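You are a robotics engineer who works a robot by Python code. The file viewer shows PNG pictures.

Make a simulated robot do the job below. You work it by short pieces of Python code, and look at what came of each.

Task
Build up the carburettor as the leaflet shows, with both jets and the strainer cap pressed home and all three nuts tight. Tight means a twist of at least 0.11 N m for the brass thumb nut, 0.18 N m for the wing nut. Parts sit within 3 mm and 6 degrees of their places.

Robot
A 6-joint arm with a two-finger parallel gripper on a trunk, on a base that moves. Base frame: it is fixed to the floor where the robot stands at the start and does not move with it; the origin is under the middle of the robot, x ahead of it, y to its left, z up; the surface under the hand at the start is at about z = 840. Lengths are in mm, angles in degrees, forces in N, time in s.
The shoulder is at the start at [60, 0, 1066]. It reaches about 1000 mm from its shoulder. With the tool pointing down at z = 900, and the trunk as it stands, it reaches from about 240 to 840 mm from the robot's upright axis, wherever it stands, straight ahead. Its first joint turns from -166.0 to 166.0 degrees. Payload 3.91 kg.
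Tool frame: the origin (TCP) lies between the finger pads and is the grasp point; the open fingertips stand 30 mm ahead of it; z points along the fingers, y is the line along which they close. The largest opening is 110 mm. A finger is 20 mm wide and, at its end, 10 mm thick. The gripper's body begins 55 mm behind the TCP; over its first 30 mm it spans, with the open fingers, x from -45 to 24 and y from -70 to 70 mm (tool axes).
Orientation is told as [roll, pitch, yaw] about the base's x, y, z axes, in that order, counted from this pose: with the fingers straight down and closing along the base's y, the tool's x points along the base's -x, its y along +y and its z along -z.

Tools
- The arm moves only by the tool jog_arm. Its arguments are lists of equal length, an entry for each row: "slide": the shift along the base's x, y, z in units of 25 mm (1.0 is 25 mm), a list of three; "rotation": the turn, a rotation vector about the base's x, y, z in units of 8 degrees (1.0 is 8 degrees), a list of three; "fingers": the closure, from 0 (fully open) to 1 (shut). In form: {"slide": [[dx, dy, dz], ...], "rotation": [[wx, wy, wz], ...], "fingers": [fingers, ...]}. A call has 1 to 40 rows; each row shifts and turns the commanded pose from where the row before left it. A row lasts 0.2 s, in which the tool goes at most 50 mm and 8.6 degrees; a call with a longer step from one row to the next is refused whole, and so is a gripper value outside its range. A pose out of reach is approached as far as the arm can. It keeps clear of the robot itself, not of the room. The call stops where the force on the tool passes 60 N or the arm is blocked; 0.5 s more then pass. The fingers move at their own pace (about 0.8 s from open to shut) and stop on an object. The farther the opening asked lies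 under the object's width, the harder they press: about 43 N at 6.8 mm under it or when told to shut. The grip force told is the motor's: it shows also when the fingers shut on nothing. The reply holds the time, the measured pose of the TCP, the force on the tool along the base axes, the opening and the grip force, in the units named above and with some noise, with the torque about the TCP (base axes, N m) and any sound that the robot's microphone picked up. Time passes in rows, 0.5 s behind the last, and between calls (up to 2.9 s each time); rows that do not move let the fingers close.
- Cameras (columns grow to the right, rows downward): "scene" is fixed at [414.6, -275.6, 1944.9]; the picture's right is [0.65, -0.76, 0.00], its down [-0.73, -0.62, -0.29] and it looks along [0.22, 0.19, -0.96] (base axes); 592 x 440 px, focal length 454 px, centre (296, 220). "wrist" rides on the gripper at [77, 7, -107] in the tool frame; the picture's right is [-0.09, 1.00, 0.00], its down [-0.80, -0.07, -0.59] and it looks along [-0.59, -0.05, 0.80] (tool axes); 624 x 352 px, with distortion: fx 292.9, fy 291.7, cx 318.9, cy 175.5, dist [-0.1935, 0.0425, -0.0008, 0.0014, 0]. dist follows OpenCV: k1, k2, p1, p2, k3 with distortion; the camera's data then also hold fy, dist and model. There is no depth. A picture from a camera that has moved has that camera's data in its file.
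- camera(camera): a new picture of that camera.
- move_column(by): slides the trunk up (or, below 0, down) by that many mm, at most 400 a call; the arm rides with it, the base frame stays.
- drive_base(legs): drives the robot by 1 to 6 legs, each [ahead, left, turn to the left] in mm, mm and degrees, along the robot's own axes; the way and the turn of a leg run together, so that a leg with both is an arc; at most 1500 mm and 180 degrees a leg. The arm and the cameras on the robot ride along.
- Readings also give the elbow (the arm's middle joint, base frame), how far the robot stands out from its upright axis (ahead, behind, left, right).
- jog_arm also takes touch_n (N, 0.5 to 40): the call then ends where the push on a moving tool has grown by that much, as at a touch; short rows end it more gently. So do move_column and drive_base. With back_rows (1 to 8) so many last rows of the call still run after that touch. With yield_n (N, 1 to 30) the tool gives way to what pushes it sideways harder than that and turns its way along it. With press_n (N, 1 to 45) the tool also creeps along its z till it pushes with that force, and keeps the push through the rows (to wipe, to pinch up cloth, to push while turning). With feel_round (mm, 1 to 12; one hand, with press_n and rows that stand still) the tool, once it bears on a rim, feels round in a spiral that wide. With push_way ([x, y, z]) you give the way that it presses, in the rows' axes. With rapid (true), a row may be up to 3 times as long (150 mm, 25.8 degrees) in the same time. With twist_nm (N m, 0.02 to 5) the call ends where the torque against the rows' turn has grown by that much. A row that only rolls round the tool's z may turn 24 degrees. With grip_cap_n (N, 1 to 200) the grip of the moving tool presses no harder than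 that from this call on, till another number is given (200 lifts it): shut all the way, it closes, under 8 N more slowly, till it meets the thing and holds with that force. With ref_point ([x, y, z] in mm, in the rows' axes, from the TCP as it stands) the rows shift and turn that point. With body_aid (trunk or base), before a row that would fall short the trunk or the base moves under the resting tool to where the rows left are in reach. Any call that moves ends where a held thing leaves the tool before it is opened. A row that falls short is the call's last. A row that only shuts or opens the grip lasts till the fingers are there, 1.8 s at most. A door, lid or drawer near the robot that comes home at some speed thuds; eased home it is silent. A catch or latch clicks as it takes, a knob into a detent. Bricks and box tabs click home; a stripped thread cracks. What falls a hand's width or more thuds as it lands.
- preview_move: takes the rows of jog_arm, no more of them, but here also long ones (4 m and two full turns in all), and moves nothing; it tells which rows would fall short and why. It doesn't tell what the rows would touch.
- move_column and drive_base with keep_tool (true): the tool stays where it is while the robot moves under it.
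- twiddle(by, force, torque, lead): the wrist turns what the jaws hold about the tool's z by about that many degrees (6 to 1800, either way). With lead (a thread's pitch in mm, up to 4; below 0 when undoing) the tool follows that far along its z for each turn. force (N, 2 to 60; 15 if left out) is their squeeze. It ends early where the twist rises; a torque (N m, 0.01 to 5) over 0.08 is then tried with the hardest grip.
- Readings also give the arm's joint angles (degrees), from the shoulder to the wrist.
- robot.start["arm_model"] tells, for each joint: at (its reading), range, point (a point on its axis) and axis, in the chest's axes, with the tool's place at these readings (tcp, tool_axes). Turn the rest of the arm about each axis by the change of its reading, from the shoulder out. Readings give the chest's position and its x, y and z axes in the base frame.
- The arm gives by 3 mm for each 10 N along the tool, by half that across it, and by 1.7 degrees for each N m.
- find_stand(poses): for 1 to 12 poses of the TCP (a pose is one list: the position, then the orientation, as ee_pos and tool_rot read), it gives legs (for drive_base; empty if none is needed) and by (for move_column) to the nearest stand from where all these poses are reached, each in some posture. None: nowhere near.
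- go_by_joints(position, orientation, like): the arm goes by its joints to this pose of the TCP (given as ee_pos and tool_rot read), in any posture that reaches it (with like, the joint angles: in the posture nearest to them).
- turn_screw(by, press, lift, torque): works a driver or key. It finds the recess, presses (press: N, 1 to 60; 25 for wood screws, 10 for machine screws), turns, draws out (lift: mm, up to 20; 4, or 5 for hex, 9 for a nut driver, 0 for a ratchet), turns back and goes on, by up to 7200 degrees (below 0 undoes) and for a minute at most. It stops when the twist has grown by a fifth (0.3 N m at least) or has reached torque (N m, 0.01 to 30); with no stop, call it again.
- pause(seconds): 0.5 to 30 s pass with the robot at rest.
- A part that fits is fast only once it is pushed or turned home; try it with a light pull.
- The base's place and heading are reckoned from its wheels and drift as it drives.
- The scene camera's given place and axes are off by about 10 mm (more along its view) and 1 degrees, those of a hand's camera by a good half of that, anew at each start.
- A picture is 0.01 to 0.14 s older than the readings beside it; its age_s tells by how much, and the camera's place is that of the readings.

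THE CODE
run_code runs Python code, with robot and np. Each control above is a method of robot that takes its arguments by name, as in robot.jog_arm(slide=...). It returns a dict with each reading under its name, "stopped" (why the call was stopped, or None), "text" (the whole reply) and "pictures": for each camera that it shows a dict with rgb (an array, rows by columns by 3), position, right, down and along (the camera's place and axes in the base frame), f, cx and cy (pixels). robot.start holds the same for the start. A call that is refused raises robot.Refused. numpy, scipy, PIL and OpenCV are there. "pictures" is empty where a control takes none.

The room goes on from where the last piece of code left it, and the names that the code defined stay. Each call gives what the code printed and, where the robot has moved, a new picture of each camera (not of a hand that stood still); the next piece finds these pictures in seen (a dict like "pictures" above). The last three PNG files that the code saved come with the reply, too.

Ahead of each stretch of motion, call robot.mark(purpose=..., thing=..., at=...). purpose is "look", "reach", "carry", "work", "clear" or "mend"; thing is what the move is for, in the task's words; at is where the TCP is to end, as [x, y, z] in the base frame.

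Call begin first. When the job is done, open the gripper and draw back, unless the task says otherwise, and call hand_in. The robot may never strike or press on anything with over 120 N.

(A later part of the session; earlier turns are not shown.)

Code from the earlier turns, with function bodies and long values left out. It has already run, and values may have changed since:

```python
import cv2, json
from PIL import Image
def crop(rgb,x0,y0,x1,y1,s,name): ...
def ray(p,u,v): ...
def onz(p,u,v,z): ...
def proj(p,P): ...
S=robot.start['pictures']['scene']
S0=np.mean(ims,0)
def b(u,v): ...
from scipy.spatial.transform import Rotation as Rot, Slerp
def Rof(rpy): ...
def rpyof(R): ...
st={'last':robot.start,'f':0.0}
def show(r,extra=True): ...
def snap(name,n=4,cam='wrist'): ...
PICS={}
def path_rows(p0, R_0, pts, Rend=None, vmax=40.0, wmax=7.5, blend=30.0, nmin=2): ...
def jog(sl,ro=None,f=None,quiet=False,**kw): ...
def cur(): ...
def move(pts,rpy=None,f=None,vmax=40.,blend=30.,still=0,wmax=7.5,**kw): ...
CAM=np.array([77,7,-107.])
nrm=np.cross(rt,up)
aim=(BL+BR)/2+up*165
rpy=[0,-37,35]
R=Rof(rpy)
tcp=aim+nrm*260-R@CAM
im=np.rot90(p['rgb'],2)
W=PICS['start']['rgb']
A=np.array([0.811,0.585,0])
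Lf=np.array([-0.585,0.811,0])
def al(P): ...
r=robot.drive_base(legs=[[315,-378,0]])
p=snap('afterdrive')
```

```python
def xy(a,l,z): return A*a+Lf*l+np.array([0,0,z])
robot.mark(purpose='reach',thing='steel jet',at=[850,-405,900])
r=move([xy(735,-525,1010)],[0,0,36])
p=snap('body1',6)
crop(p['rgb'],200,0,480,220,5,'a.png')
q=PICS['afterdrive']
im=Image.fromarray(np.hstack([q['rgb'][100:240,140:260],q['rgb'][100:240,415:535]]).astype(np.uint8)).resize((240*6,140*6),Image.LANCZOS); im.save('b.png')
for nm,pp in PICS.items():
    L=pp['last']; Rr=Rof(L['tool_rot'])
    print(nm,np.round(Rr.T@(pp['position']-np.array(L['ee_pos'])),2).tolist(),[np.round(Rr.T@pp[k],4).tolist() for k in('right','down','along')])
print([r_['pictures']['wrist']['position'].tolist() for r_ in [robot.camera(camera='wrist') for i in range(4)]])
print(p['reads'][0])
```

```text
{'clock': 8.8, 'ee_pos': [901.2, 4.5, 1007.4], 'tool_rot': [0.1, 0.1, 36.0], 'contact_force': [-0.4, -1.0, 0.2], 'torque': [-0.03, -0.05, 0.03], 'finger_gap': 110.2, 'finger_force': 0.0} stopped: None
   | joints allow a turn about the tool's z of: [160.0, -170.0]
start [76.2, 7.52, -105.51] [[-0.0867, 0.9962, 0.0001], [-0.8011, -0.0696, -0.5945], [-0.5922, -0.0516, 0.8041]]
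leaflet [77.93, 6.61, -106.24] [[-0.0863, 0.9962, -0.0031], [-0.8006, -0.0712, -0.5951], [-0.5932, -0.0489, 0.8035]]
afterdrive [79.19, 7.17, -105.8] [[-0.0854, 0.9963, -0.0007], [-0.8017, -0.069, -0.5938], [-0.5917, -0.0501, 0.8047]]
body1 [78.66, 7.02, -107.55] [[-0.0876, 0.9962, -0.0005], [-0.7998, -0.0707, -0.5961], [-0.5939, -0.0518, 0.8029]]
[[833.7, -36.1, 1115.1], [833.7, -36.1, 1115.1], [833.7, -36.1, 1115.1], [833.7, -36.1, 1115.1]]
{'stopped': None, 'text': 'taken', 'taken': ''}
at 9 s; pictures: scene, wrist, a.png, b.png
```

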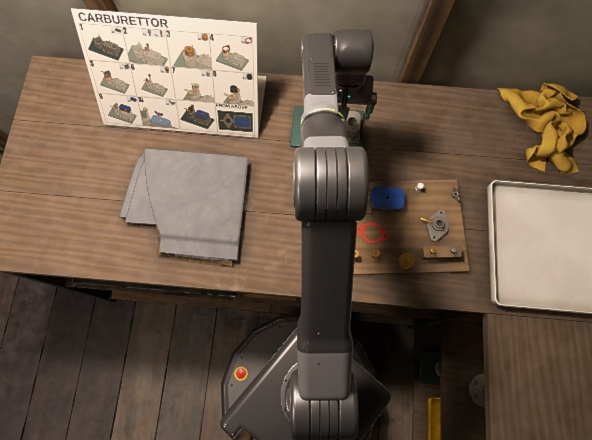

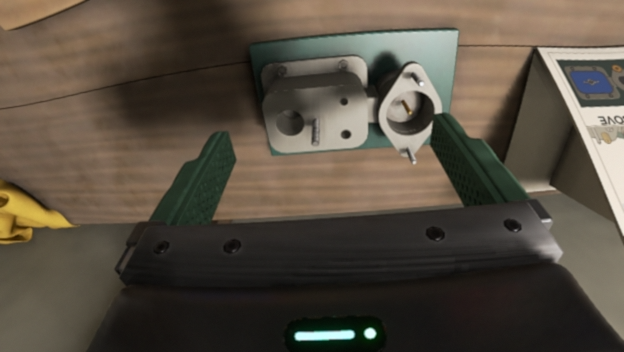

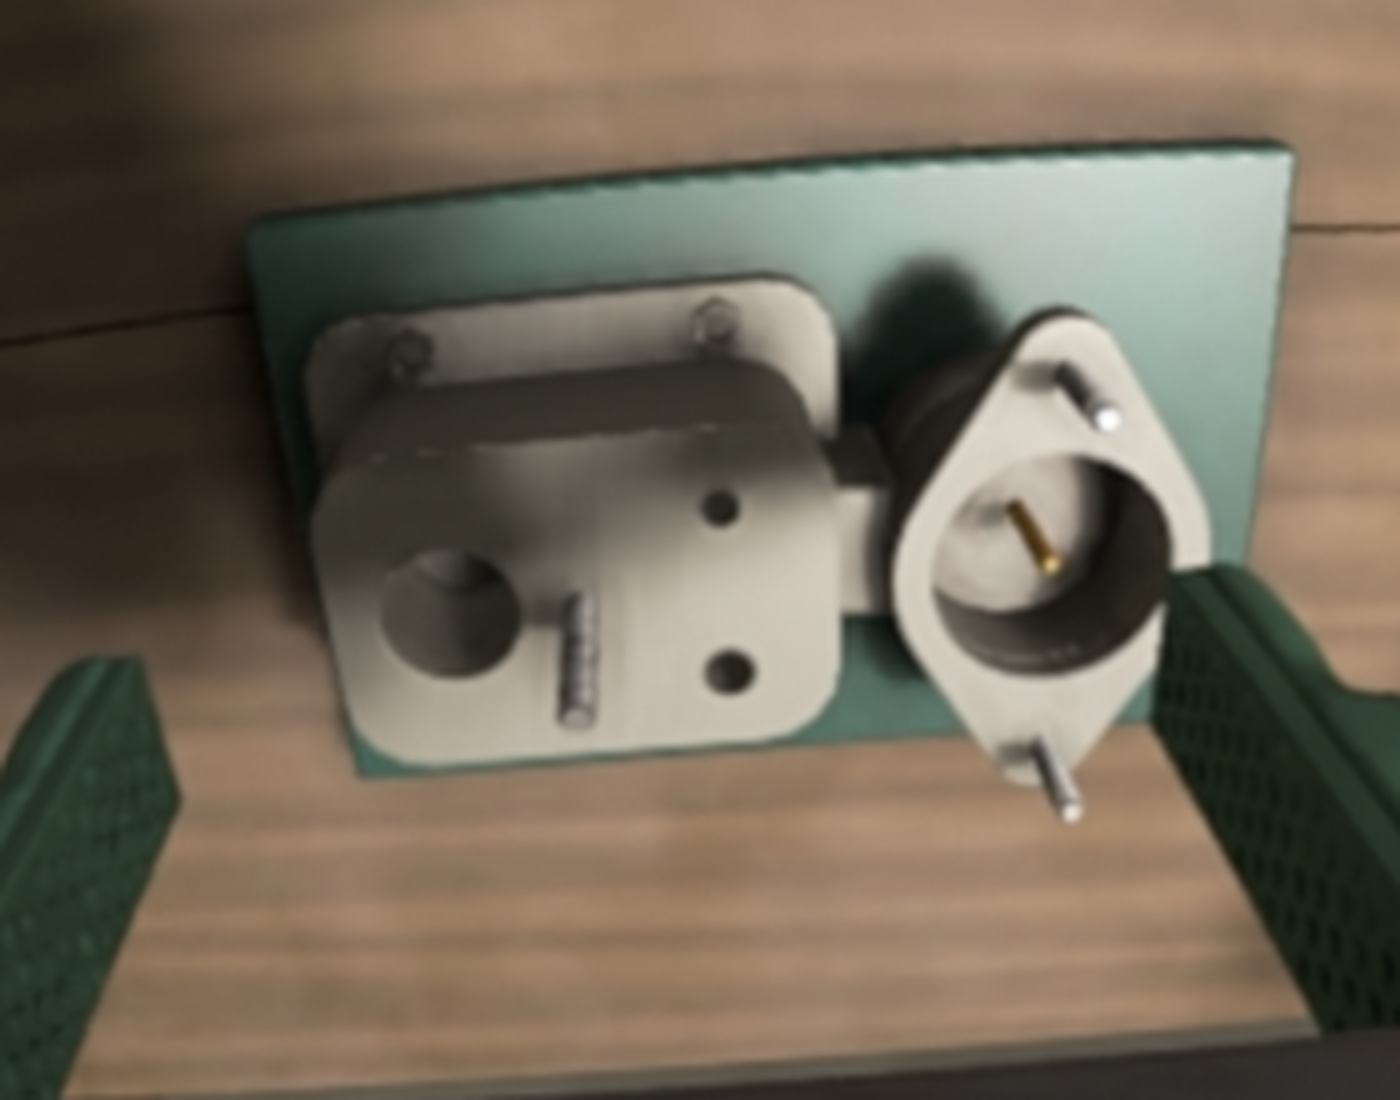

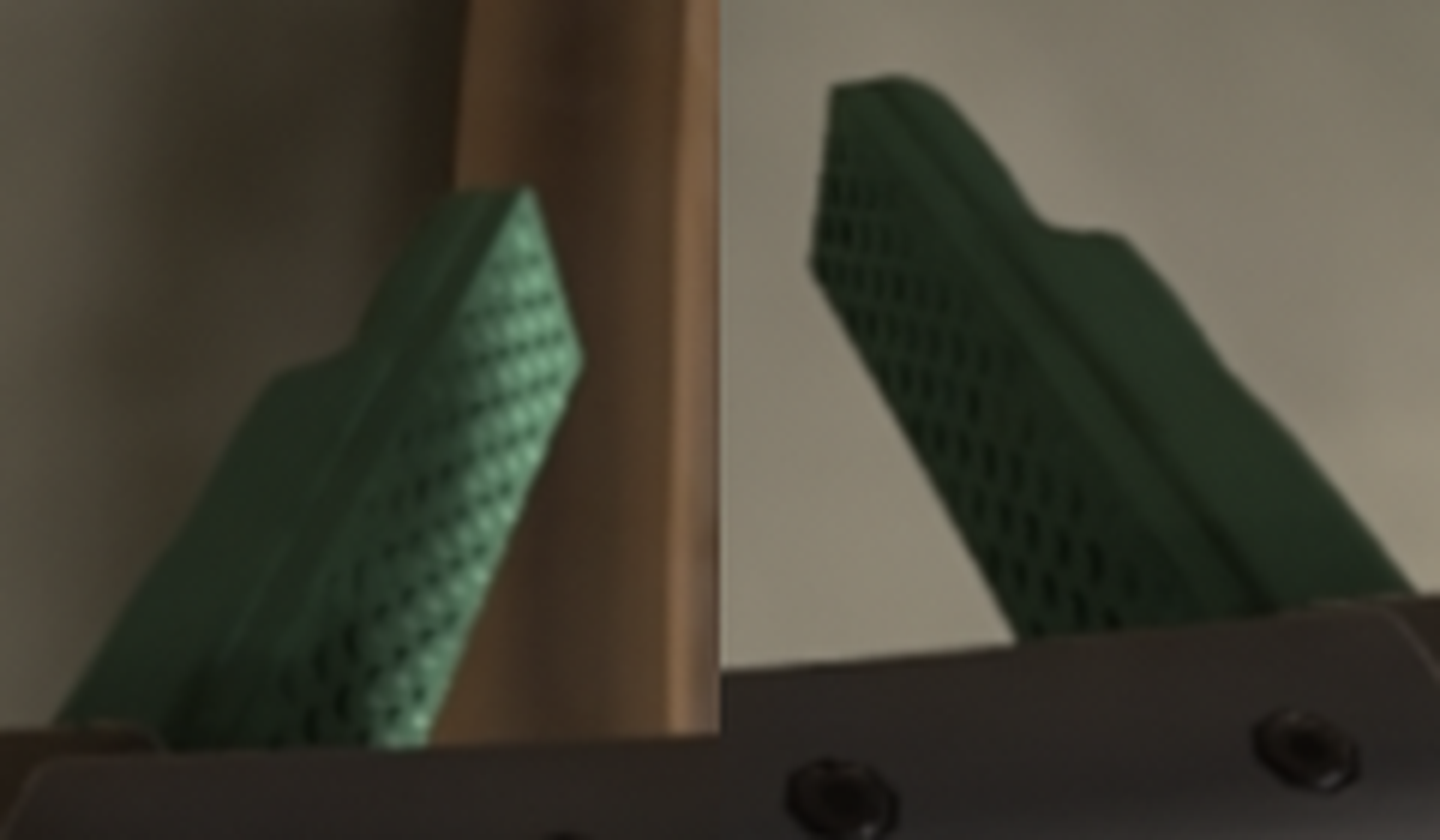

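```python
np.set_printoptions(precision=2,suppress=True)
for i in range(3):
    r=robot.pause(seconds=0.5); c=robot.camera(camera='wrist')['pictures']['wrist']
    print(r['clock'],r['ee_pos'],r['tool_rot'],r['contact_force'],r['joint angles'],r['chest position'],c['position'],c['along'].tolist())
st['last']=r
# fingertip corners (pixel centres convention)
tips={(10,-55.1,30):(140+529/6-.5,100+186/6-.5),(-10,-55.1,30):(140+585/6-.5,100+360/6-.5),(10,55.1,30):(415+(833-720)/6-.5,100+88/6-.5),(-10,55.1,30):(415+(809-720)/6-.5,100+263/6-.5)}
W0=robot.start['pictures']['wrist']
camT=dict(W0); camT.update(position=np.array([77,7,-107.]),right=np.array([-0.0866,0.9962,-0.001]),down=np.array([-0.8009,-0.070,-0.5948]),along=np.array([-0.5927,-0.0507,0.8038]))
for k,v in tips.items(): print(k,np.array(v),proj(camT,k)[0])
```

```text
9.3 [901.4, 4.6, 1007.7] [0.2, 0.0, 36.0] [0.3, -0.9, 0.2] [-41.0, 52.0, 0.0, 55.4, 0.2, 72.5, 5.1] [318.4, -367.5, 1065.6] [ 833.7  -36.2 1115.3] [0.5093, 0.3087, -0.8033]
9.8 [901.4, 4.6, 1007.7] [0.2, 0.0, 36.0] [0.3, 0.4, -0.1] [-41.0, 52.0, 0.0, 55.4, 0.2, 72.5, 5.1] [318.4, -367.5, 1065.6] [ 833.8  -36.2 1115.3] [0.5094, 0.3088, -0.8032]
10.3 [901.4, 4.6, 1007.7] [0.2, 0.0, 36.0] [0.0, 0.4, 1.5] [-41.0, 52.0, 0.0, 55.4, 0.2, 72.5, 5.1] [318.4, -367.5, 1065.6] [ 833.8  -36.2 1115.3] [0.5094, 0.3087, -0.8032]
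(10, -55.1, 30) [227.67 130.5 ] [214.63 132.05]
(-10, -55.1, 30) [237.  159.5] [224.28 162.56]
(10, 55.1, 30) [433.33 114.17] [422.09 115.67]
(-10, 55.1, 30) [429.33 143.33] [418.33 148.32]
at 10 s; pictures: scene, wrist
```

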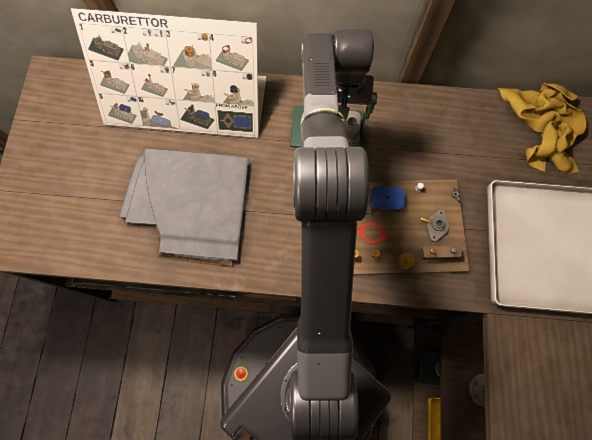

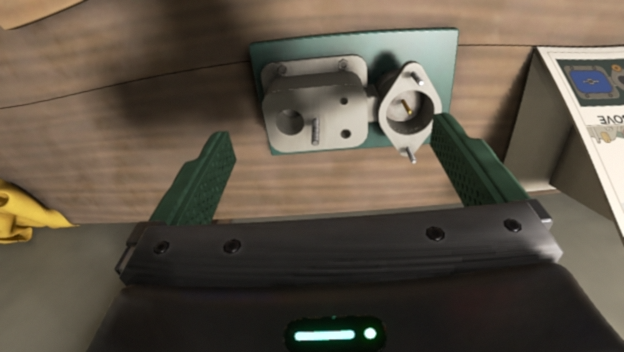

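```python
p=snap('body1',6)
r=move([xy(560,-700,1005)],[0,0,36])
p=snap('tray1',6)
crop(p['rgb'],60,0,600,220,2.6,'a.png')
```

```text
{'clock': 12.9, 'ee_pos': [865.0, -241.1, 1008.5], 'tool_rot': [-0.3, -0.2, 35.9], 'contact_force': [0.3, 0.3, 0.2], 'torque': [-0.02, 0.0, 0.0], 'finger_gap': 110.2, 'finger_force': 0.1} stopped: None
   | joints allow a turn about the tool's z of: [180.0, -150.0]
at 13 s; pictures: scene, wrist, a.png
```

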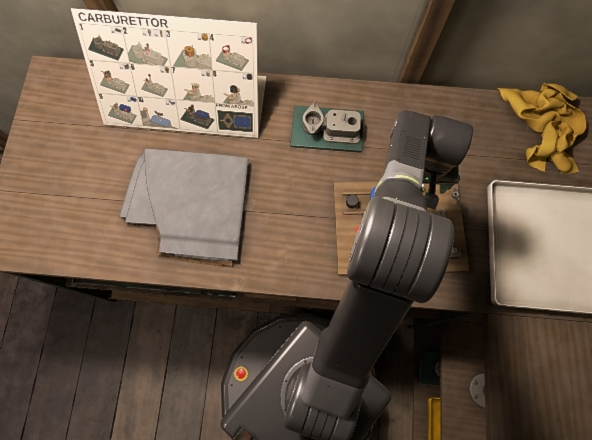

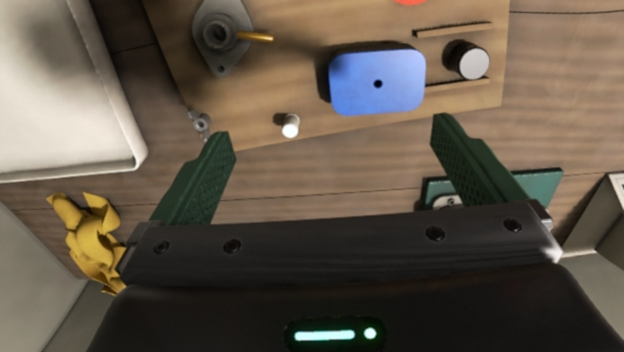

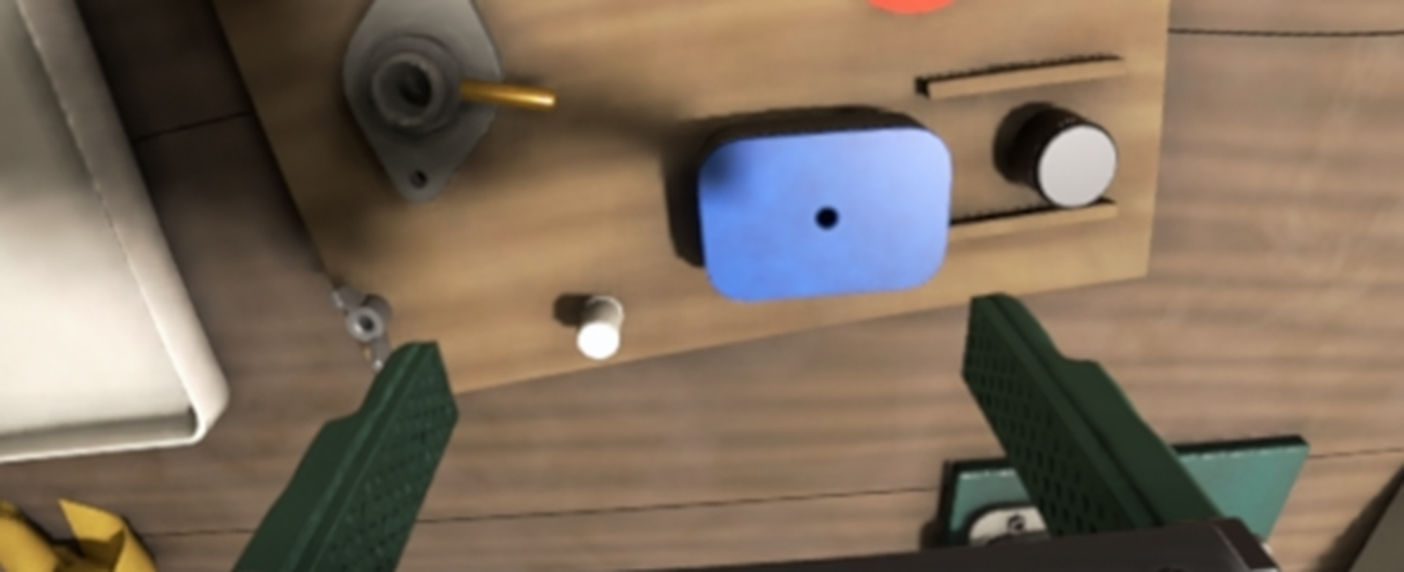

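```python
def gap(g): return float(np.clip(1-g/110.,0,1))
r=move([xy(448,-820,975)],[0,0,36],f=gap(40))
p=snap('jets1',6)
crop(p['rgb'],200,0,620,200,3.3,'a.png')
```

```text
{'clock': 14.9, 'ee_pos': [841.0, -400.6, 973.3], 'tool_rot': [0.2, 0.0, 36.0], 'contact_force': [0.3, -0.1, -1.2], 'torque': [-0.01, 0.03, 0.08], 'finger_gap': 40.4, 'finger_force': 0.0} stopped: None
   | joints allow a turn about the tool's z of: [200.0, -140.0]
at 15 s; pictures: scene, wrist, a.png
```

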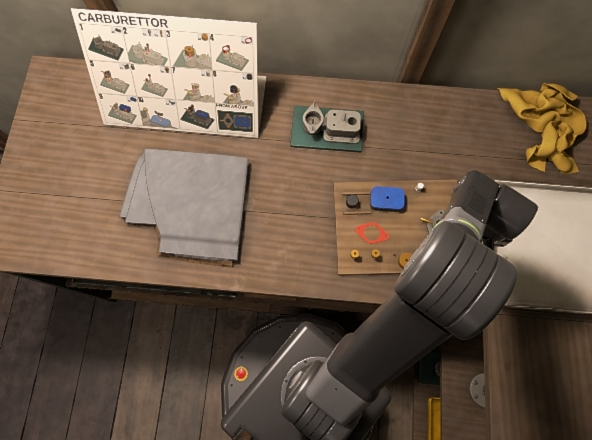

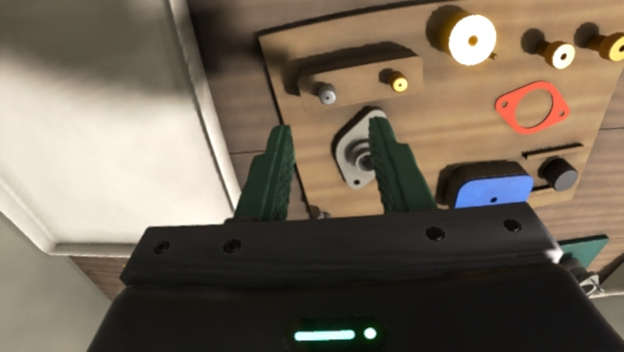

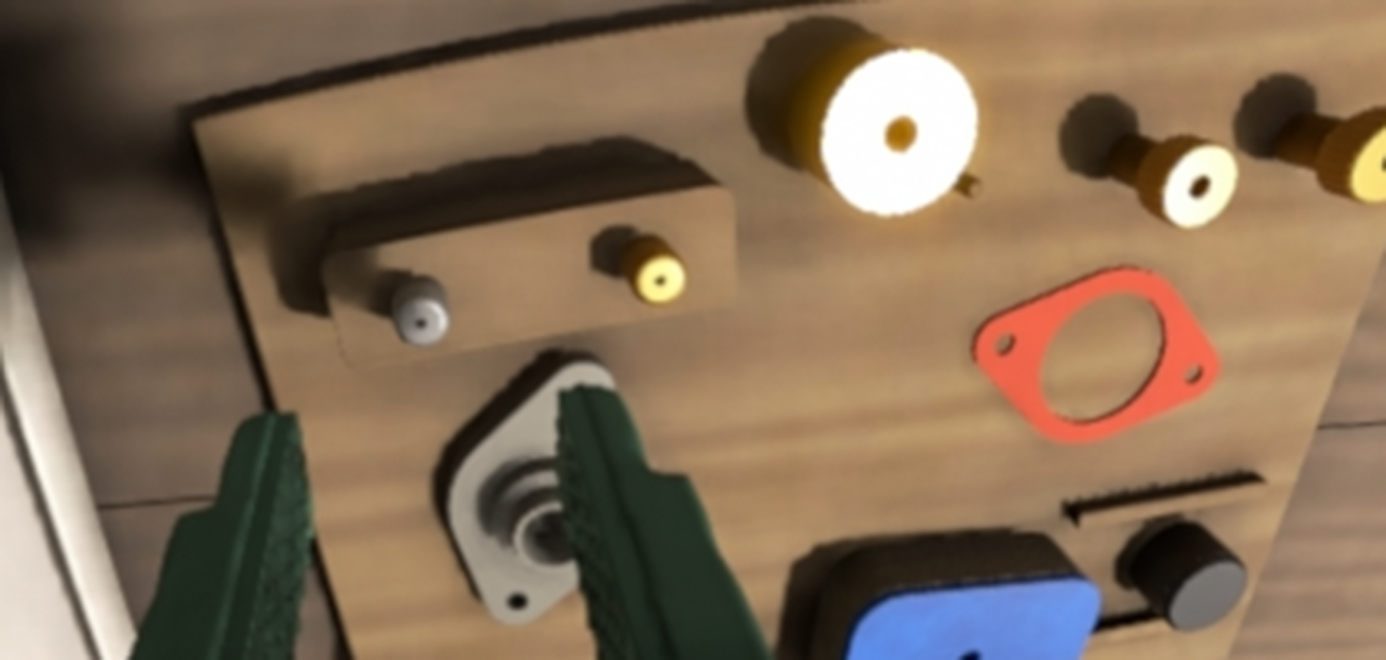

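```python
from PIL import ImageDraw
def zoom(p,x0,y0,x1,y1,s,gam=1.0,pts=None,grid=10,lines=None):
    rgb=p['rgb'] if isinstance(p,dict) else p
    a=255*(np.clip(np.asarray(rgb,float),0,255)/255)**gam
    M=np.array([[s,0,(-x0)*s],[0,s,(-y0)*s]],float)  # out = (pix-x0)*s  (pixel centre convention)
    o=cv2.warpAffine(a.astype(np.float32),M,(int((x1-x0)*s),int((y1-y0)*s)),flags=cv2.INTER_CUBIC)
    im=Image.fromarray(np.clip(o,0,255).astype(np.uint8)); d=ImageDraw.Draw(im)
    if grid:
        for x in range(int(np.ceil(x0/grid))*grid,int(x1),grid):
            d.line([((x-x0)*s,0),((x-x0)*s,6)],fill=(0,255,255)); d.text(((x-x0)*s+2,6),str(x),fill=(0,255,255))
        for y in range(int(np.ceil(y0/grid))*grid,int(y1),grid):
            d.line([(0,(y-y0)*s),(6,(y-y0)*s)],fill=(0,255,255)); d.text((8,(y-y0)*s-4),str(y),fill=(0,255,255))
    if pts is not None:
        for u,v in pts:
            X,Y=(u-x0)*s,(v-y0)*s; d.line([(X-4,Y),(X+4,Y)],fill=(255,0,255)); d.line([(X,Y-4),(X,Y+4)],fill=(255,0,255))
    if lines is not None:
        for ln in lines:
            for u,v in ln:
                X,Y=(u-x0)*s,(v-y0)*s; d.ellipse([X-.8,Y-.8,X+.8,Y+.8],fill=(0,255,0))
    return im
def tile(ims,name,cols=None):
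    cols=cols or len(ims); rows=(len(ims)+cols-1)//cols
    w=max(i.width for i in ims); h=max(i.height for i in ims)
    o=Image.new('RGB',(w*cols,h*rows))
    for k,i in enumerate(ims): o.paste(i,((k%cols)*w,(k//cols)*h))
    o.save(name)
def blob(p,u,v,r=5,dark=True,ch=None):
    g=p['rgb'].mean(2) if ch is None else p['rgb'][...,ch]
    for it in range(4):
        yy,xx=np.mgrid[int(v)-r-2:int(v)+r+3,int(u)-r-2:int(u)+r+3]
        yy=np.clip(yy,0,g.shape[0]-1); xx=np.clip(xx,0,g.shape[1]-1)
        m=np.hypot(xx-u,yy-v)<=r; G=g[yy,xx]*(-1 if dark else 1)
        ring=(np.hypot(xx-u,yy-v)>r-1.2)&m
        lo=np.median(G[ring]); hi=G[m].max()
        w=np.clip((G-lo)/(hi-lo)-0.3,0,0.4)*m
        u,v=(w*xx).sum()/w.sum(),(w*yy).sum()/w.sum()
    return np.array([u,v])
j=PICS['jets1'];t=PICS['tray1']
tile([zoom(j,250,15,420,200,5,0.7),zoom(j,455,120,624,305,5,0.7)],'a.png')
tile([zoom(t,170,0,330,160,5,0.7),zoom(t,360,0,520,160,5,0.7)],'b.png')
tile([zoom(j,270,110,310,170,10,0.6),zoom(j,350,105,390,165,10,0.6)],'c.png')
```

```text
at 15 s; pictures: a.png, b.png, c.png
```

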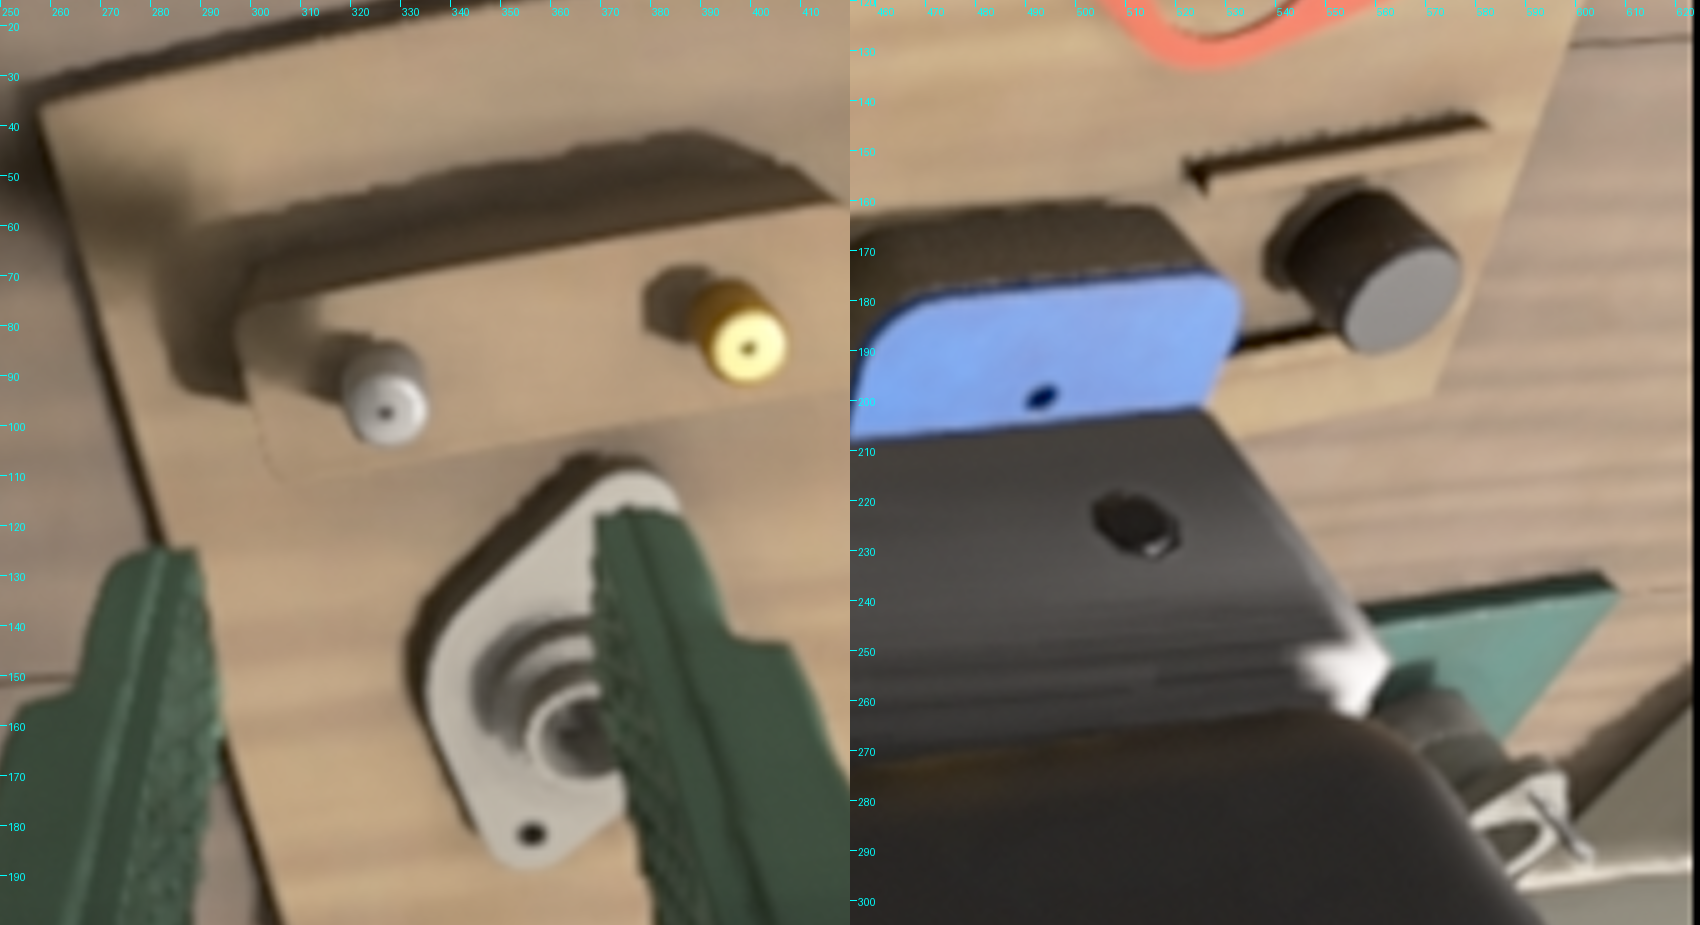

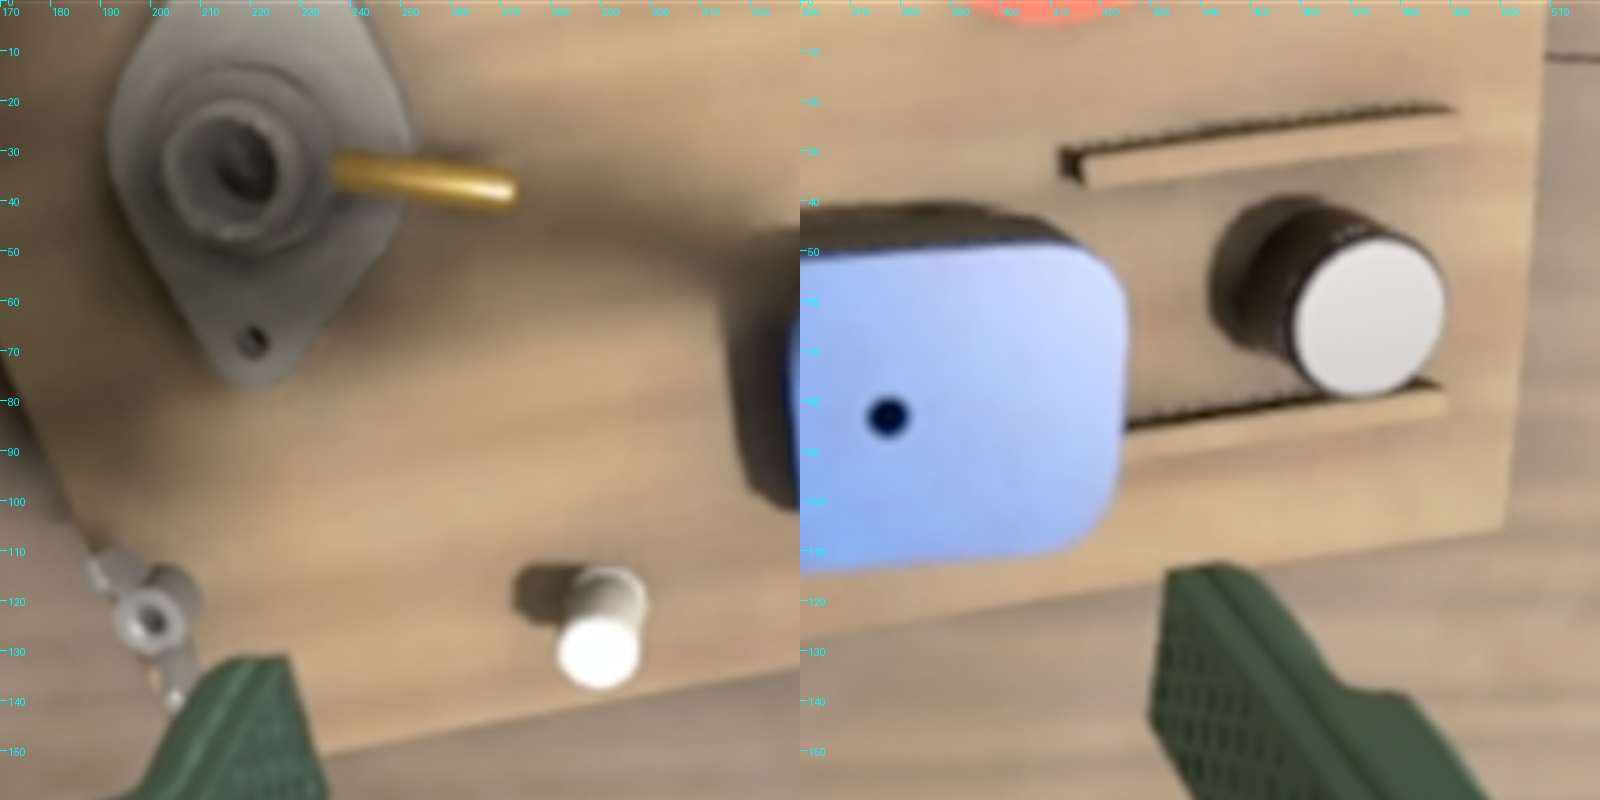

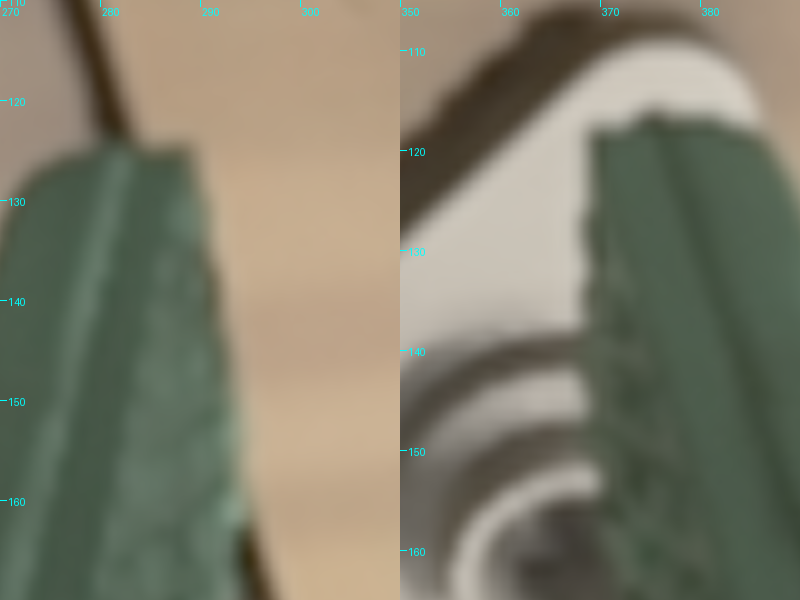

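```python
from scipy.optimize import least_squares
SC=dict(S); SC['rgb']=S0; PICS['scene']=SC
OBS={}
def ob(pic,**kw):
    for k,v in kw.items(): OBS[(pic,k)]=np.array(v,float)
e=lambda x0,y0,s:(lambda x,y:(x0+x/s-.5,y0+y/s-.5))
c=e(200,0,5); B=PICS['body1']
ob('body1',plateBR=c(250,228),plateBL=c(1297,152),plateTR=c(360,778),holeS=blob(B,*c(719,508),7),holeB=blob(B,*c(730,671),8),bore=c(451,613),studW=c(577,717),studN=c(1107,417),studF=c(1071,812),pin=c(1049,567),boltR=c(410,355),boltL=c(715,323))
c=e(60,0,2.6)
ob('tray1',plateBL=c(1308,445),plateBR=c(950,472),boltR=c(1017,524),cover=blob(t,377.6,83.3,8),cap=(474,63.2),strainer=(289.8,130.4),wing=(230-.1-29.9,124.2),lidF=(220.6,68.3),tTL=(500.7,105.2),rail=(417.3,37.5))
c=e(200,0,3.3)
ob('jets1',plateBL=(608.7,238),cover=blob(j,493.2,199.3,5),cap=(565.4,180),lidF=blob(j,356.4,181.6,5),tTL=(571.8,198.6),tBR=(258,36.5),jetS=(327.1,97.3),jetB=blob(j,399.8,84.5,4),flo=blob(j,*c(901,133),8),nut2=blob(j,*c(1199,186),6),gR=c(1004,344),gL=c(1194,374),rail=(526.5,158.6))
c=e(280,90,12)
ob('scene',plateTL=c(170,190),plateBL=c(128,662),plateBR=c(978,725),plateTR=c(1005,255),holeB=c(655,293),holeS=c(648,418),bore=c(867,372),boltL=c(617,578),boltR=c(862,600),pin=c(391,342),studF=c(415,138))
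c=e(325,170,8)
ob('scene',cover=c(501,218),cap=c(220,243),strainer=c(765,126),wing=c(1045,191),lidF=c(929,341),lidN=c(873,538),gL=c(271,470),gR=c(486,524),nut1=c(240,667),nut2=c(406,664),flo=c(654,720),jetB=c(862,642),jetS=c(1031,639),tTL=c(72,103),tTR=c(1055,78),tBR=c(1155,805),tBL=c(105,830))
TIPS=dict(tips); TIPS.update({(10,-20.2,30):(289.2,124.3),(10,20.2,30):(368.8,117.7),(-10,20.2,30):(368.2,148)})
RcT=np.stack([camT['right'],camT['down'],camT['along']],1); U,_,Vt=np.linalg.svd(RcT); RcT=U@Vt
def toolpose(p,src):
    if src=='ee': return np.array(p['last']['ee_pos'],float),Rof(p['last']['tool_rot'])
    Rc=np.stack([p['right'],p['down'],p['along']],1); U,_,Vt=np.linalg.svd(Rc); Rt=U@Vt@RcT.T
    return p['position']-Rt@CAM,Rt
def mk(p,pos,Rc):
    q=dict(p); q.update(position=pos,right=Rc[:,0],down=Rc[:,1],along=Rc[:,2]); return q
def camof(name,x,src,dp=None):
    p=PICS[name]
    if name=='scene':
        Rc=np.stack([p['right'],p['down'],p['along']],1)
        return mk(p,p['position']+x[6:9],Rot.from_rotvec(x[9:12],degrees=True).as_matrix()@Rc)
    T,Rt=toolpose(p,src)
    if dp is not None: T=T+dp[:3]; Rt=Rot.from_rotvec(dp[3:],degrees=True).as_matrix()@Rt
    return mk(p,T+Rt@(CAM+x[:3]),Rt@Rot.from_rotvec(x[3:6],degrees=True).as_matrix()@RcT)
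def tri(rays):
    M=np.zeros((3,3));b_=np.zeros(3)
    for o,d in rays: Q=np.eye(3)-np.outer(d,d); M+=Q; b_+=Q@o
    return np.linalg.solve(M,b_)
def BA(src,verbose=True,sp=0,sr=0):
    names=sorted({k for _,k in OBS if sum(1 for _,kk in OBS if kk==k)>1})
    pics=sorted({a for a,_ in OBS})
    x0=np.zeros(13); cams={a:camof(a,x0,src) for a in pics}
    P0=[tri([ray(cams[a],*v) for (a,kk),v in OBS.items() if kk==k]) for k in names]
    nP=3*len(names); wp=[a for a in pics if a!='scene'] if sp else []
    def res(x,det=False):
        P=dict(zip(names,x[13:13+nP].reshape(-1,3))); D=dict(zip(wp,x[13+nP:].reshape(-1,6))); out=[]; dd={}
        for a in pics:
            ks=[k for (aa,k) in OBS if aa==a and k in P]
            if not ks: continue
            E=proj(camof(a,x,src,D.get(a)),[P[k] for k in ks])-np.array([OBS[(a,k)] for k in ks])
            out.append(E.ravel()/(0.35 if a=='scene' else 0.35)); dd[a]=dict(zip(ks,E))
        ct=mk(camT,CAM+x[:3],Rot.from_rotvec(x[3:6],degrees=True).as_matrix()@RcT)
        TP=np.array(list(TIPS),float); TP[:,0]*=(1+x[12]/10)
        E=proj(ct,TP)-np.array(list(TIPS.values())); out.append(E.ravel()/0.5); dd['tips']=dict(enumerate(E))
        out+=[x[:3]/5,x[3:6]/0.7,x[6:9]/15,x[9:12]/1.2,x[12:13]/0.5]
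        for a in wp: out+=[D[a][:3]/sp,D[a][3:]/sr]
        return dd if det else np.concatenate(out)
    s=least_squares(res,np.r_[x0,np.ravel(P0),np.zeros(6*len(wp))],loss='soft_l1',f_scale=2)
    x=s.x; P=dict(zip(names,x[13:13+nP].reshape(-1,3)))
    sd=np.sqrt(np.diag(np.linalg.inv(s.jac.T@s.jac)))
    print(src,'cost',round(s.cost,1),'mount',x[:6],'sd',sd[:6],'scene',x[6:13])
    if verbose:
        for a,d in res(x,True).items(): print(' ',a,{k:np.round(v,1).tolist() for k,v in d.items() if np.abs(v).max()>0.6})
        for a,d in zip(wp,x[13+nP:].reshape(-1,6)): print('  dp',a,d)
    return x[:13],P
for src in('ee','cam'):
    X,PT=BA(src)
    for k in('jetS','jetB','holeS','holeB','studW','studF','tBR','tTL','plateBL','gL','gR'): print('   ',k,PT[k])
for nm in ('body1','tray1','jets1'):
    T,Rt=toolpose(PICS[nm],'cam'); print(nm,T-PICS[nm]['last']['ee_pos'],rpyof(Rt),PICS[nm]['last']['tool_rot'])
```

```text
ee cost 55.1 mount [-3.59 -6.85 -3.82 -0.29  1.4   0.57] sd [0.77 0.78 0.56 0.26 0.3  0.07] scene [25.22 -8.52 12.27  0.05  1.8   0.76 -0.74]
  body1 {'plateBR': [-0.3, 1.1], 'plateBL': [-0.8, 0.1]}
  jets1 {'rail': [-0.7, 0.5]}
  scene {'plateBL': [-0.7, -0.1], 'plateBR': [0.3, 0.7]}
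  tray1 {'plateBL': [1.4, 0.2], 'plateBR': [1.1, -0.8]}
  tips {1: [-0.8, 0.2], 2: [-0.3, -1.1], 4: [2.0, 0.0], 5: [-0.8, -0.1]}
    jetS [ 837.69 -402.99  893.04]
    jetB [ 804.66 -365.72  892.72]
    holeS [899.6   18.43 903.64]
    holeB [928.21  40.22 892.7 ]
Traceback (most recent call last):
  File "code12", line 67, in <module>
    for k in('jetS','jetB','holeS','holeB','studW','studF','tBR','tTL','plateBL','gL','gR'): print('   ',k,PT[k])
                                                                                                           ~~^^^
KeyError: 'studW'
at 15 s; pictures: none, as the robot has not moved
```

```python
for src in('ee','cam'):
    X,PT=BA(src)
    for k in('jetS','jetB','tBR','tTL','plateBL','gL','gR','cover','cap','flo','nut2','lidF'): print('   ',k,PT[k])
for nm in ('body1','tray1','jets1'):
    T,Rt=toolpose(PICS[nm],'cam'); print(nm,T-PICS[nm]['last']['ee_pos'],rpyof(Rt),PICS[nm]['last']['tool_rot'])
```

```text
ee cost 55.1 mount [-3.59 -6.85 -3.82 -0.29  1.4   0.57] sd [0.77 0.78 0.56 0.26 0.3  0.07] scene [25.22 -8.52 12.27  0.05  1.8   0.76 -0.74]
  body1 {'plateBR': [-0.3, 1.1], 'plateBL': [-0.8, 0.1]}
  jets1 {'rail': [-0.7, 0.5]}
  scene {'plateBL': [-0.7, -0.1], 'plateBR': [0.3, 0.7]}
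  tray1 {'plateBL': [1.4, 0.2], 'plateBR': [1.1, -0.8]}
  tips {1: [-0.8, 0.2], 2: [-0.3, -1.1], 4: [2.0, 0.0], 5: [-0.8, -0.1]}
    jetS [ 837.69 -402.99  893.04]
    jetB [ 804.66 -365.72  892.72]
    tBR [ 830.62 -463.87  864.93]
    tTL [795.76 -71.35 851.38]
    plateBL [802.82  86.68 846.48]
    gL [ 739.49 -198.16  855.95]
    gR [ 769.8  -259.27  855.81]
    cover [ 844.91 -202.71  876.37]
    cap [ 783.88 -140.43  872.78]
    flo [ 750.55 -334.17  876.01]
    nut2 [ 714.24 -267.25  882.64]
    lidF [ 906.34 -327.25  858.28]
cam cost 40.9 mount [-1.06 -5.72 -2.43  0.14  0.36  0.55] sd [0.72 0.73 0.54 0.25 0.28 0.07] scene [ 0.46  3.39  6.45 -0.43  0.58  0.41 -0.69]
  body1 {'plateBR': [-0.2, 0.7]}
  jets1 {}
  scene {'plateBR': [0.3, 0.6], 'gL': [-0.1, 0.8]}
  tray1 {'plateBL': [0.6, 0.0], 'plateBR': [0.7, -0.5]}
  tips {1: [-0.7, -0.3], 2: [-0.0, -0.7], 4: [1.8, -0.0], 5: [-0.8, 0.1]}
    jetS [ 841.06 -403.98  883.13]
    jetB [ 806.05 -365.94  884.86]
    tBR [ 835.88 -468.28  846.97]
    tTL [796.84 -69.75 848.72]
    plateBL [804.31  86.35 845.95]
    gL [ 739.96 -197.24  850.63]
    gR [ 770.76 -258.66  850.1 ]
    cover [ 846.24 -201.1   872.83]
    cap [ 784.55 -138.54  868.87]
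    flo [ 750.62 -334.24  868.56]
    nut2 [ 713.55 -266.59  876.01]
    lidF [ 909.82 -326.89  852.99]
body1 [-1.16 -1.02  0.69] [ 0.11 -0.07 35.95] [0.2, 0.0, 36.0]
tray1 [-1.    0.51 -1.66] [-0.17 -0.16 35.91] [-0.3, -0.2, 35.9]
jets1 [-0.5  -3.23 -0.36] [ 0.13  0.04 36.01] [0.2, 0.0, 36.0]
at 15 s; pictures: none, as the robot has not moved
```

```python
def tp():
    c=robot.camera(camera='wrist')['pictures']['wrist']; T,Rt=toolpose(c,'cam'); return T,Rt
def cur(): return tp()
def where():
    T,Rt=tp(); print('TRUE',T,rpyof(Rt)); return T
def C(name): return camof(name,X,'cam')
for k in ('holeS','holeB','bore','pin','studF','boltL','boltR','plateBR','plateTR'): print(k,PT[k],al(PT[k]))
for z in (885,895): print(z,[al(onz(C('body1'),*OBS[('body1',k)],z)) for k in ('holeS','holeB','bore')],al(onz(C('body1'),316,121,z)), al(onz(C('body1'),378.5,116,z+12)))
r=move([[841,-404,935]],[0,0,36],f=gap(30))
where()
p=snap('jets2',6)
zoom(p,250,20,480,200,6,0.8).save('a.png')
```

```text
holeS [900.95  18.7  901.18] [ 741.61 -511.9   901.18]
holeB [932.44  42.73 885.38] [ 781.2  -510.83  885.38]
bore [941.32  -7.44 898.75] [ 759.05 -556.7   898.75]
pin [886.61  79.63 884.82] [ 765.63 -454.09  884.82]
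studF [912.88  96.43 915.65] [ 796.76 -455.83  915.65]
boltL [886.51  12.33 857.88] [ 726.17 -508.61  857.88]
boltR [918.09 -31.47 858.31] [ 726.16 -562.61  858.31]
plateBR [917.41 -67.95 840.94] [ 704.27 -591.79  840.94]
plateTR [1011.97    1.37  845.78] [ 821.51 -590.89  845.78]
885 [array([ 747.9, -511.2,  885. ]), array([ 781.36, -510.82,  885.  ]), array([ 765.52, -558.83,  885.  ])] [ 766.72 -535.82  885.  ] [ 760.92 -483.45  897.  ]
895 [array([ 743.96, -511.7 ,  895.  ]), array([ 775.98, -511.34,  895.  ]), array([ 760.82, -557.29,  895.  ])] [ 761.97 -535.26  895.  ] [ 756.17 -485.23  907.  ]
{'clock': 15.8, 'ee_pos': [841.3, -401.2, 937.0], 'tool_rot': [0.2, 0.0, 36.0], 'contact_force': [0.3, -0.5, 0.1], 'torque': [0.04, 0.02, 0.01], 'finger_gap': 30.3, 'finger_force': 0.1} stopped: None
   | joints allow a turn about the tool's z of: [200.0, -140.0]
TRUE [ 841.96 -401.3   934.86] [ 0.26  0.01 35.93]
at 16 s; pictures: scene, wrist, a.png
```

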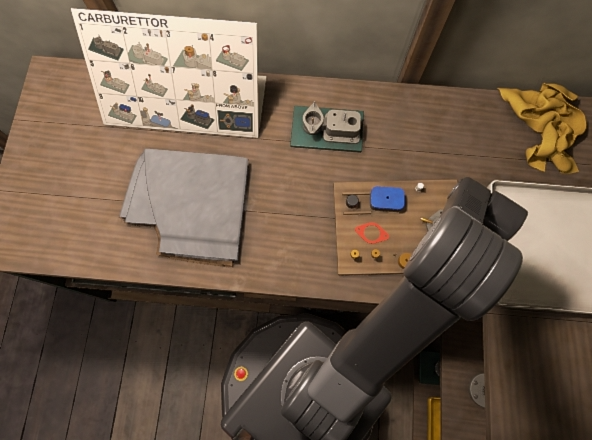

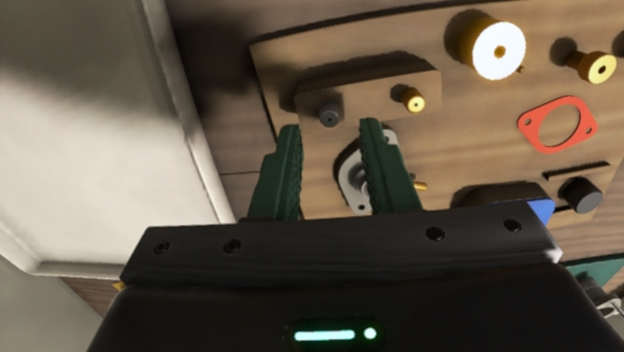

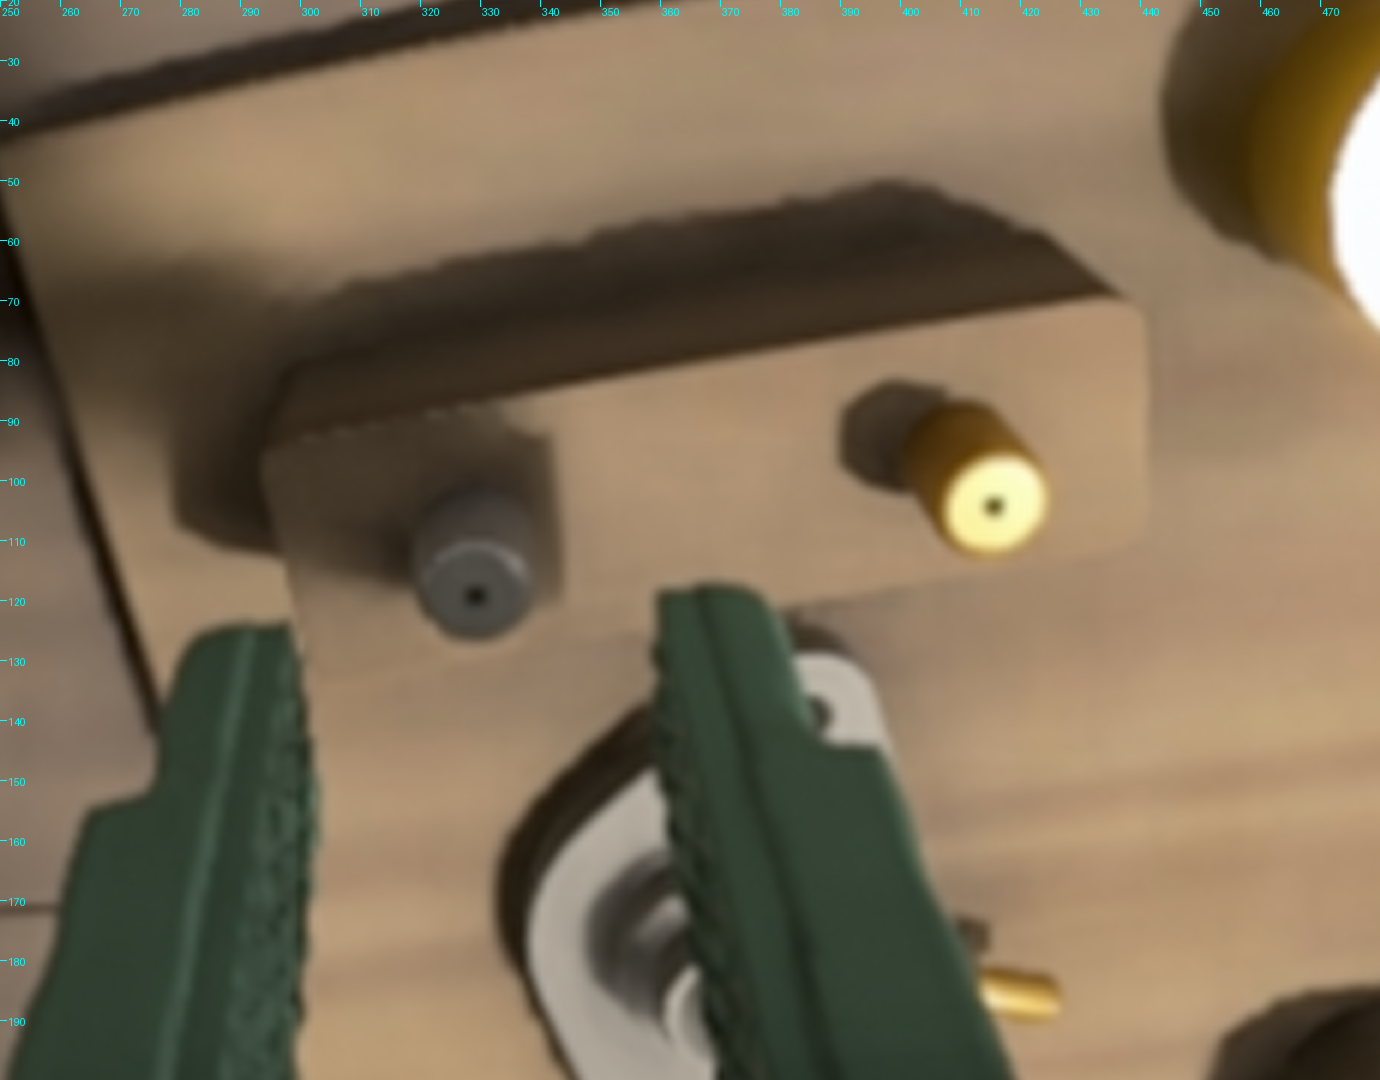

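```python
j2=PICS['jets2']
ob('jets2',jetS=blob(j2,329.3,119.2,4),jetB=blob(j2,415.6,104.2,4),flo=blob(j2,499,51,8),nut2=blob(j2,602,69,6),gR=blob(j2,528,121,6,True,0),gL=blob(j2,589,130,5,True,0),lidF=blob(j2,362,206,4),cap=(588,202),tBR=(249.3,45))
ob('jets1',gR=blob(j,504,104,6,True,0),gL=blob(j,561,113,5,True,0))
TIPS.update({(10,-15.15,30):(298.7,123.6),(10,15.15,30):(359.3,118.4)})
tile([zoom(j2,470,20,624,240,5,0.8,pts=[v for (a,k),v in OBS.items() if a=='jets2']),zoom(j,440,10,624,240,5,0.8,pts=[v for (a,k),v in OBS.items() if a=='jets1'])],'a.png')
for src in('ee','cam'):
    X,PT=BA(src)
    for k in('jetS','jetB','tBR','tTL','plateBL','gL','gR'): print('   ',k,PT[k])
```

```text
ee cost 65.0 mount [-3.56 -6.34 -3.5  -0.12  1.34  0.59] sd [0.46 0.46 0.45 0.15 0.16 0.06] scene [21.37 -5.87  9.73 -0.03  1.58  0.65 -0.76]
  body1 {'plateBR': [-0.3, 1.1], 'plateBL': [-1.0, 0.2]}
  jets1 {'rail': [-0.7, 0.5]}
  jets2 {}
  scene {'plateBL': [-0.8, 0.0], 'plateBR': [0.3, 0.7]}
  tray1 {'plateBL': [1.4, 0.1], 'plateBR': [1.1, -0.8]}
  tips {1: [-1.0, 0.1], 2: [-0.1, -1.0], 4: [1.8, 0.1], 5: [-0.8, -0.0], 7: [1.8, -0.1], 8: [-1.0, 0.0]}
    jetS [ 838.46 -402.84  891.53]
    jetB [ 805.06 -365.22  891.11]
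    tBR [ 832.75 -464.66  855.47]
    tTL [796.2  -71.14 850.32]
    plateBL [803.29  86.78 845.33]
    gL [ 739.87 -197.57  855.2 ]
    gR [ 769.99 -258.7   855.18]
cam cost 121.2 mount [ 1.47 -5.6  -0.82  0.15 -0.72  0.59] sd [0.49 0.53 0.45 0.17 0.18 0.06] scene [  6.03 -25.52   0.89   0.93   0.63   0.87  -0.6 ]
  body1 {'plateBR': [-0.4, 1.0]}
  jets1 {'plateBL': [-0.9, -0.2], 'lidF': [1.5, -0.0], 'tBR': [2.1, 0.6], 'jetS': [2.1, 0.5], 'jetB': [1.6, 0.6], 'flo': [0.8, 0.9], 'nut2': [0.1, 0.8], 'gR': [0.4, 0.6], 'rail': [-0.7, 0.5]}
  jets2 {'jetS': [-0.6, -0.4], 'flo': [-0.4, -0.7], 'nut2': [-0.1, -0.8], 'tBR': [-2.0, -0.3]}
  scene {'cap': [-0.0, -0.7]}
  tray1 {'plateBL': [0.8, 0.3], 'plateBR': [1.0, -1.1], 'lidF': [-0.9, 0.5], 'tTL': [0.4, -0.7]}
  tips {1: [-0.7, -0.3], 2: [0.2, -0.8], 4: [1.7, 0.0], 5: [-0.8, 0.1], 7: [1.7, -0.2], 8: [-1.0, 0.1]}
    jetS [ 839.22 -403.56  890.53]
    jetB [ 805.82 -366.67  890.84]
    tBR [ 837.61 -465.73  843.72]
    tTL [798.71 -70.53 852.36]
    plateBL [806.65  85.54 850.58]
    gL [ 742.28 -197.91  854.15]
    gR [ 772.36 -259.16  854.22]
at 16 s; pictures: a.png
```

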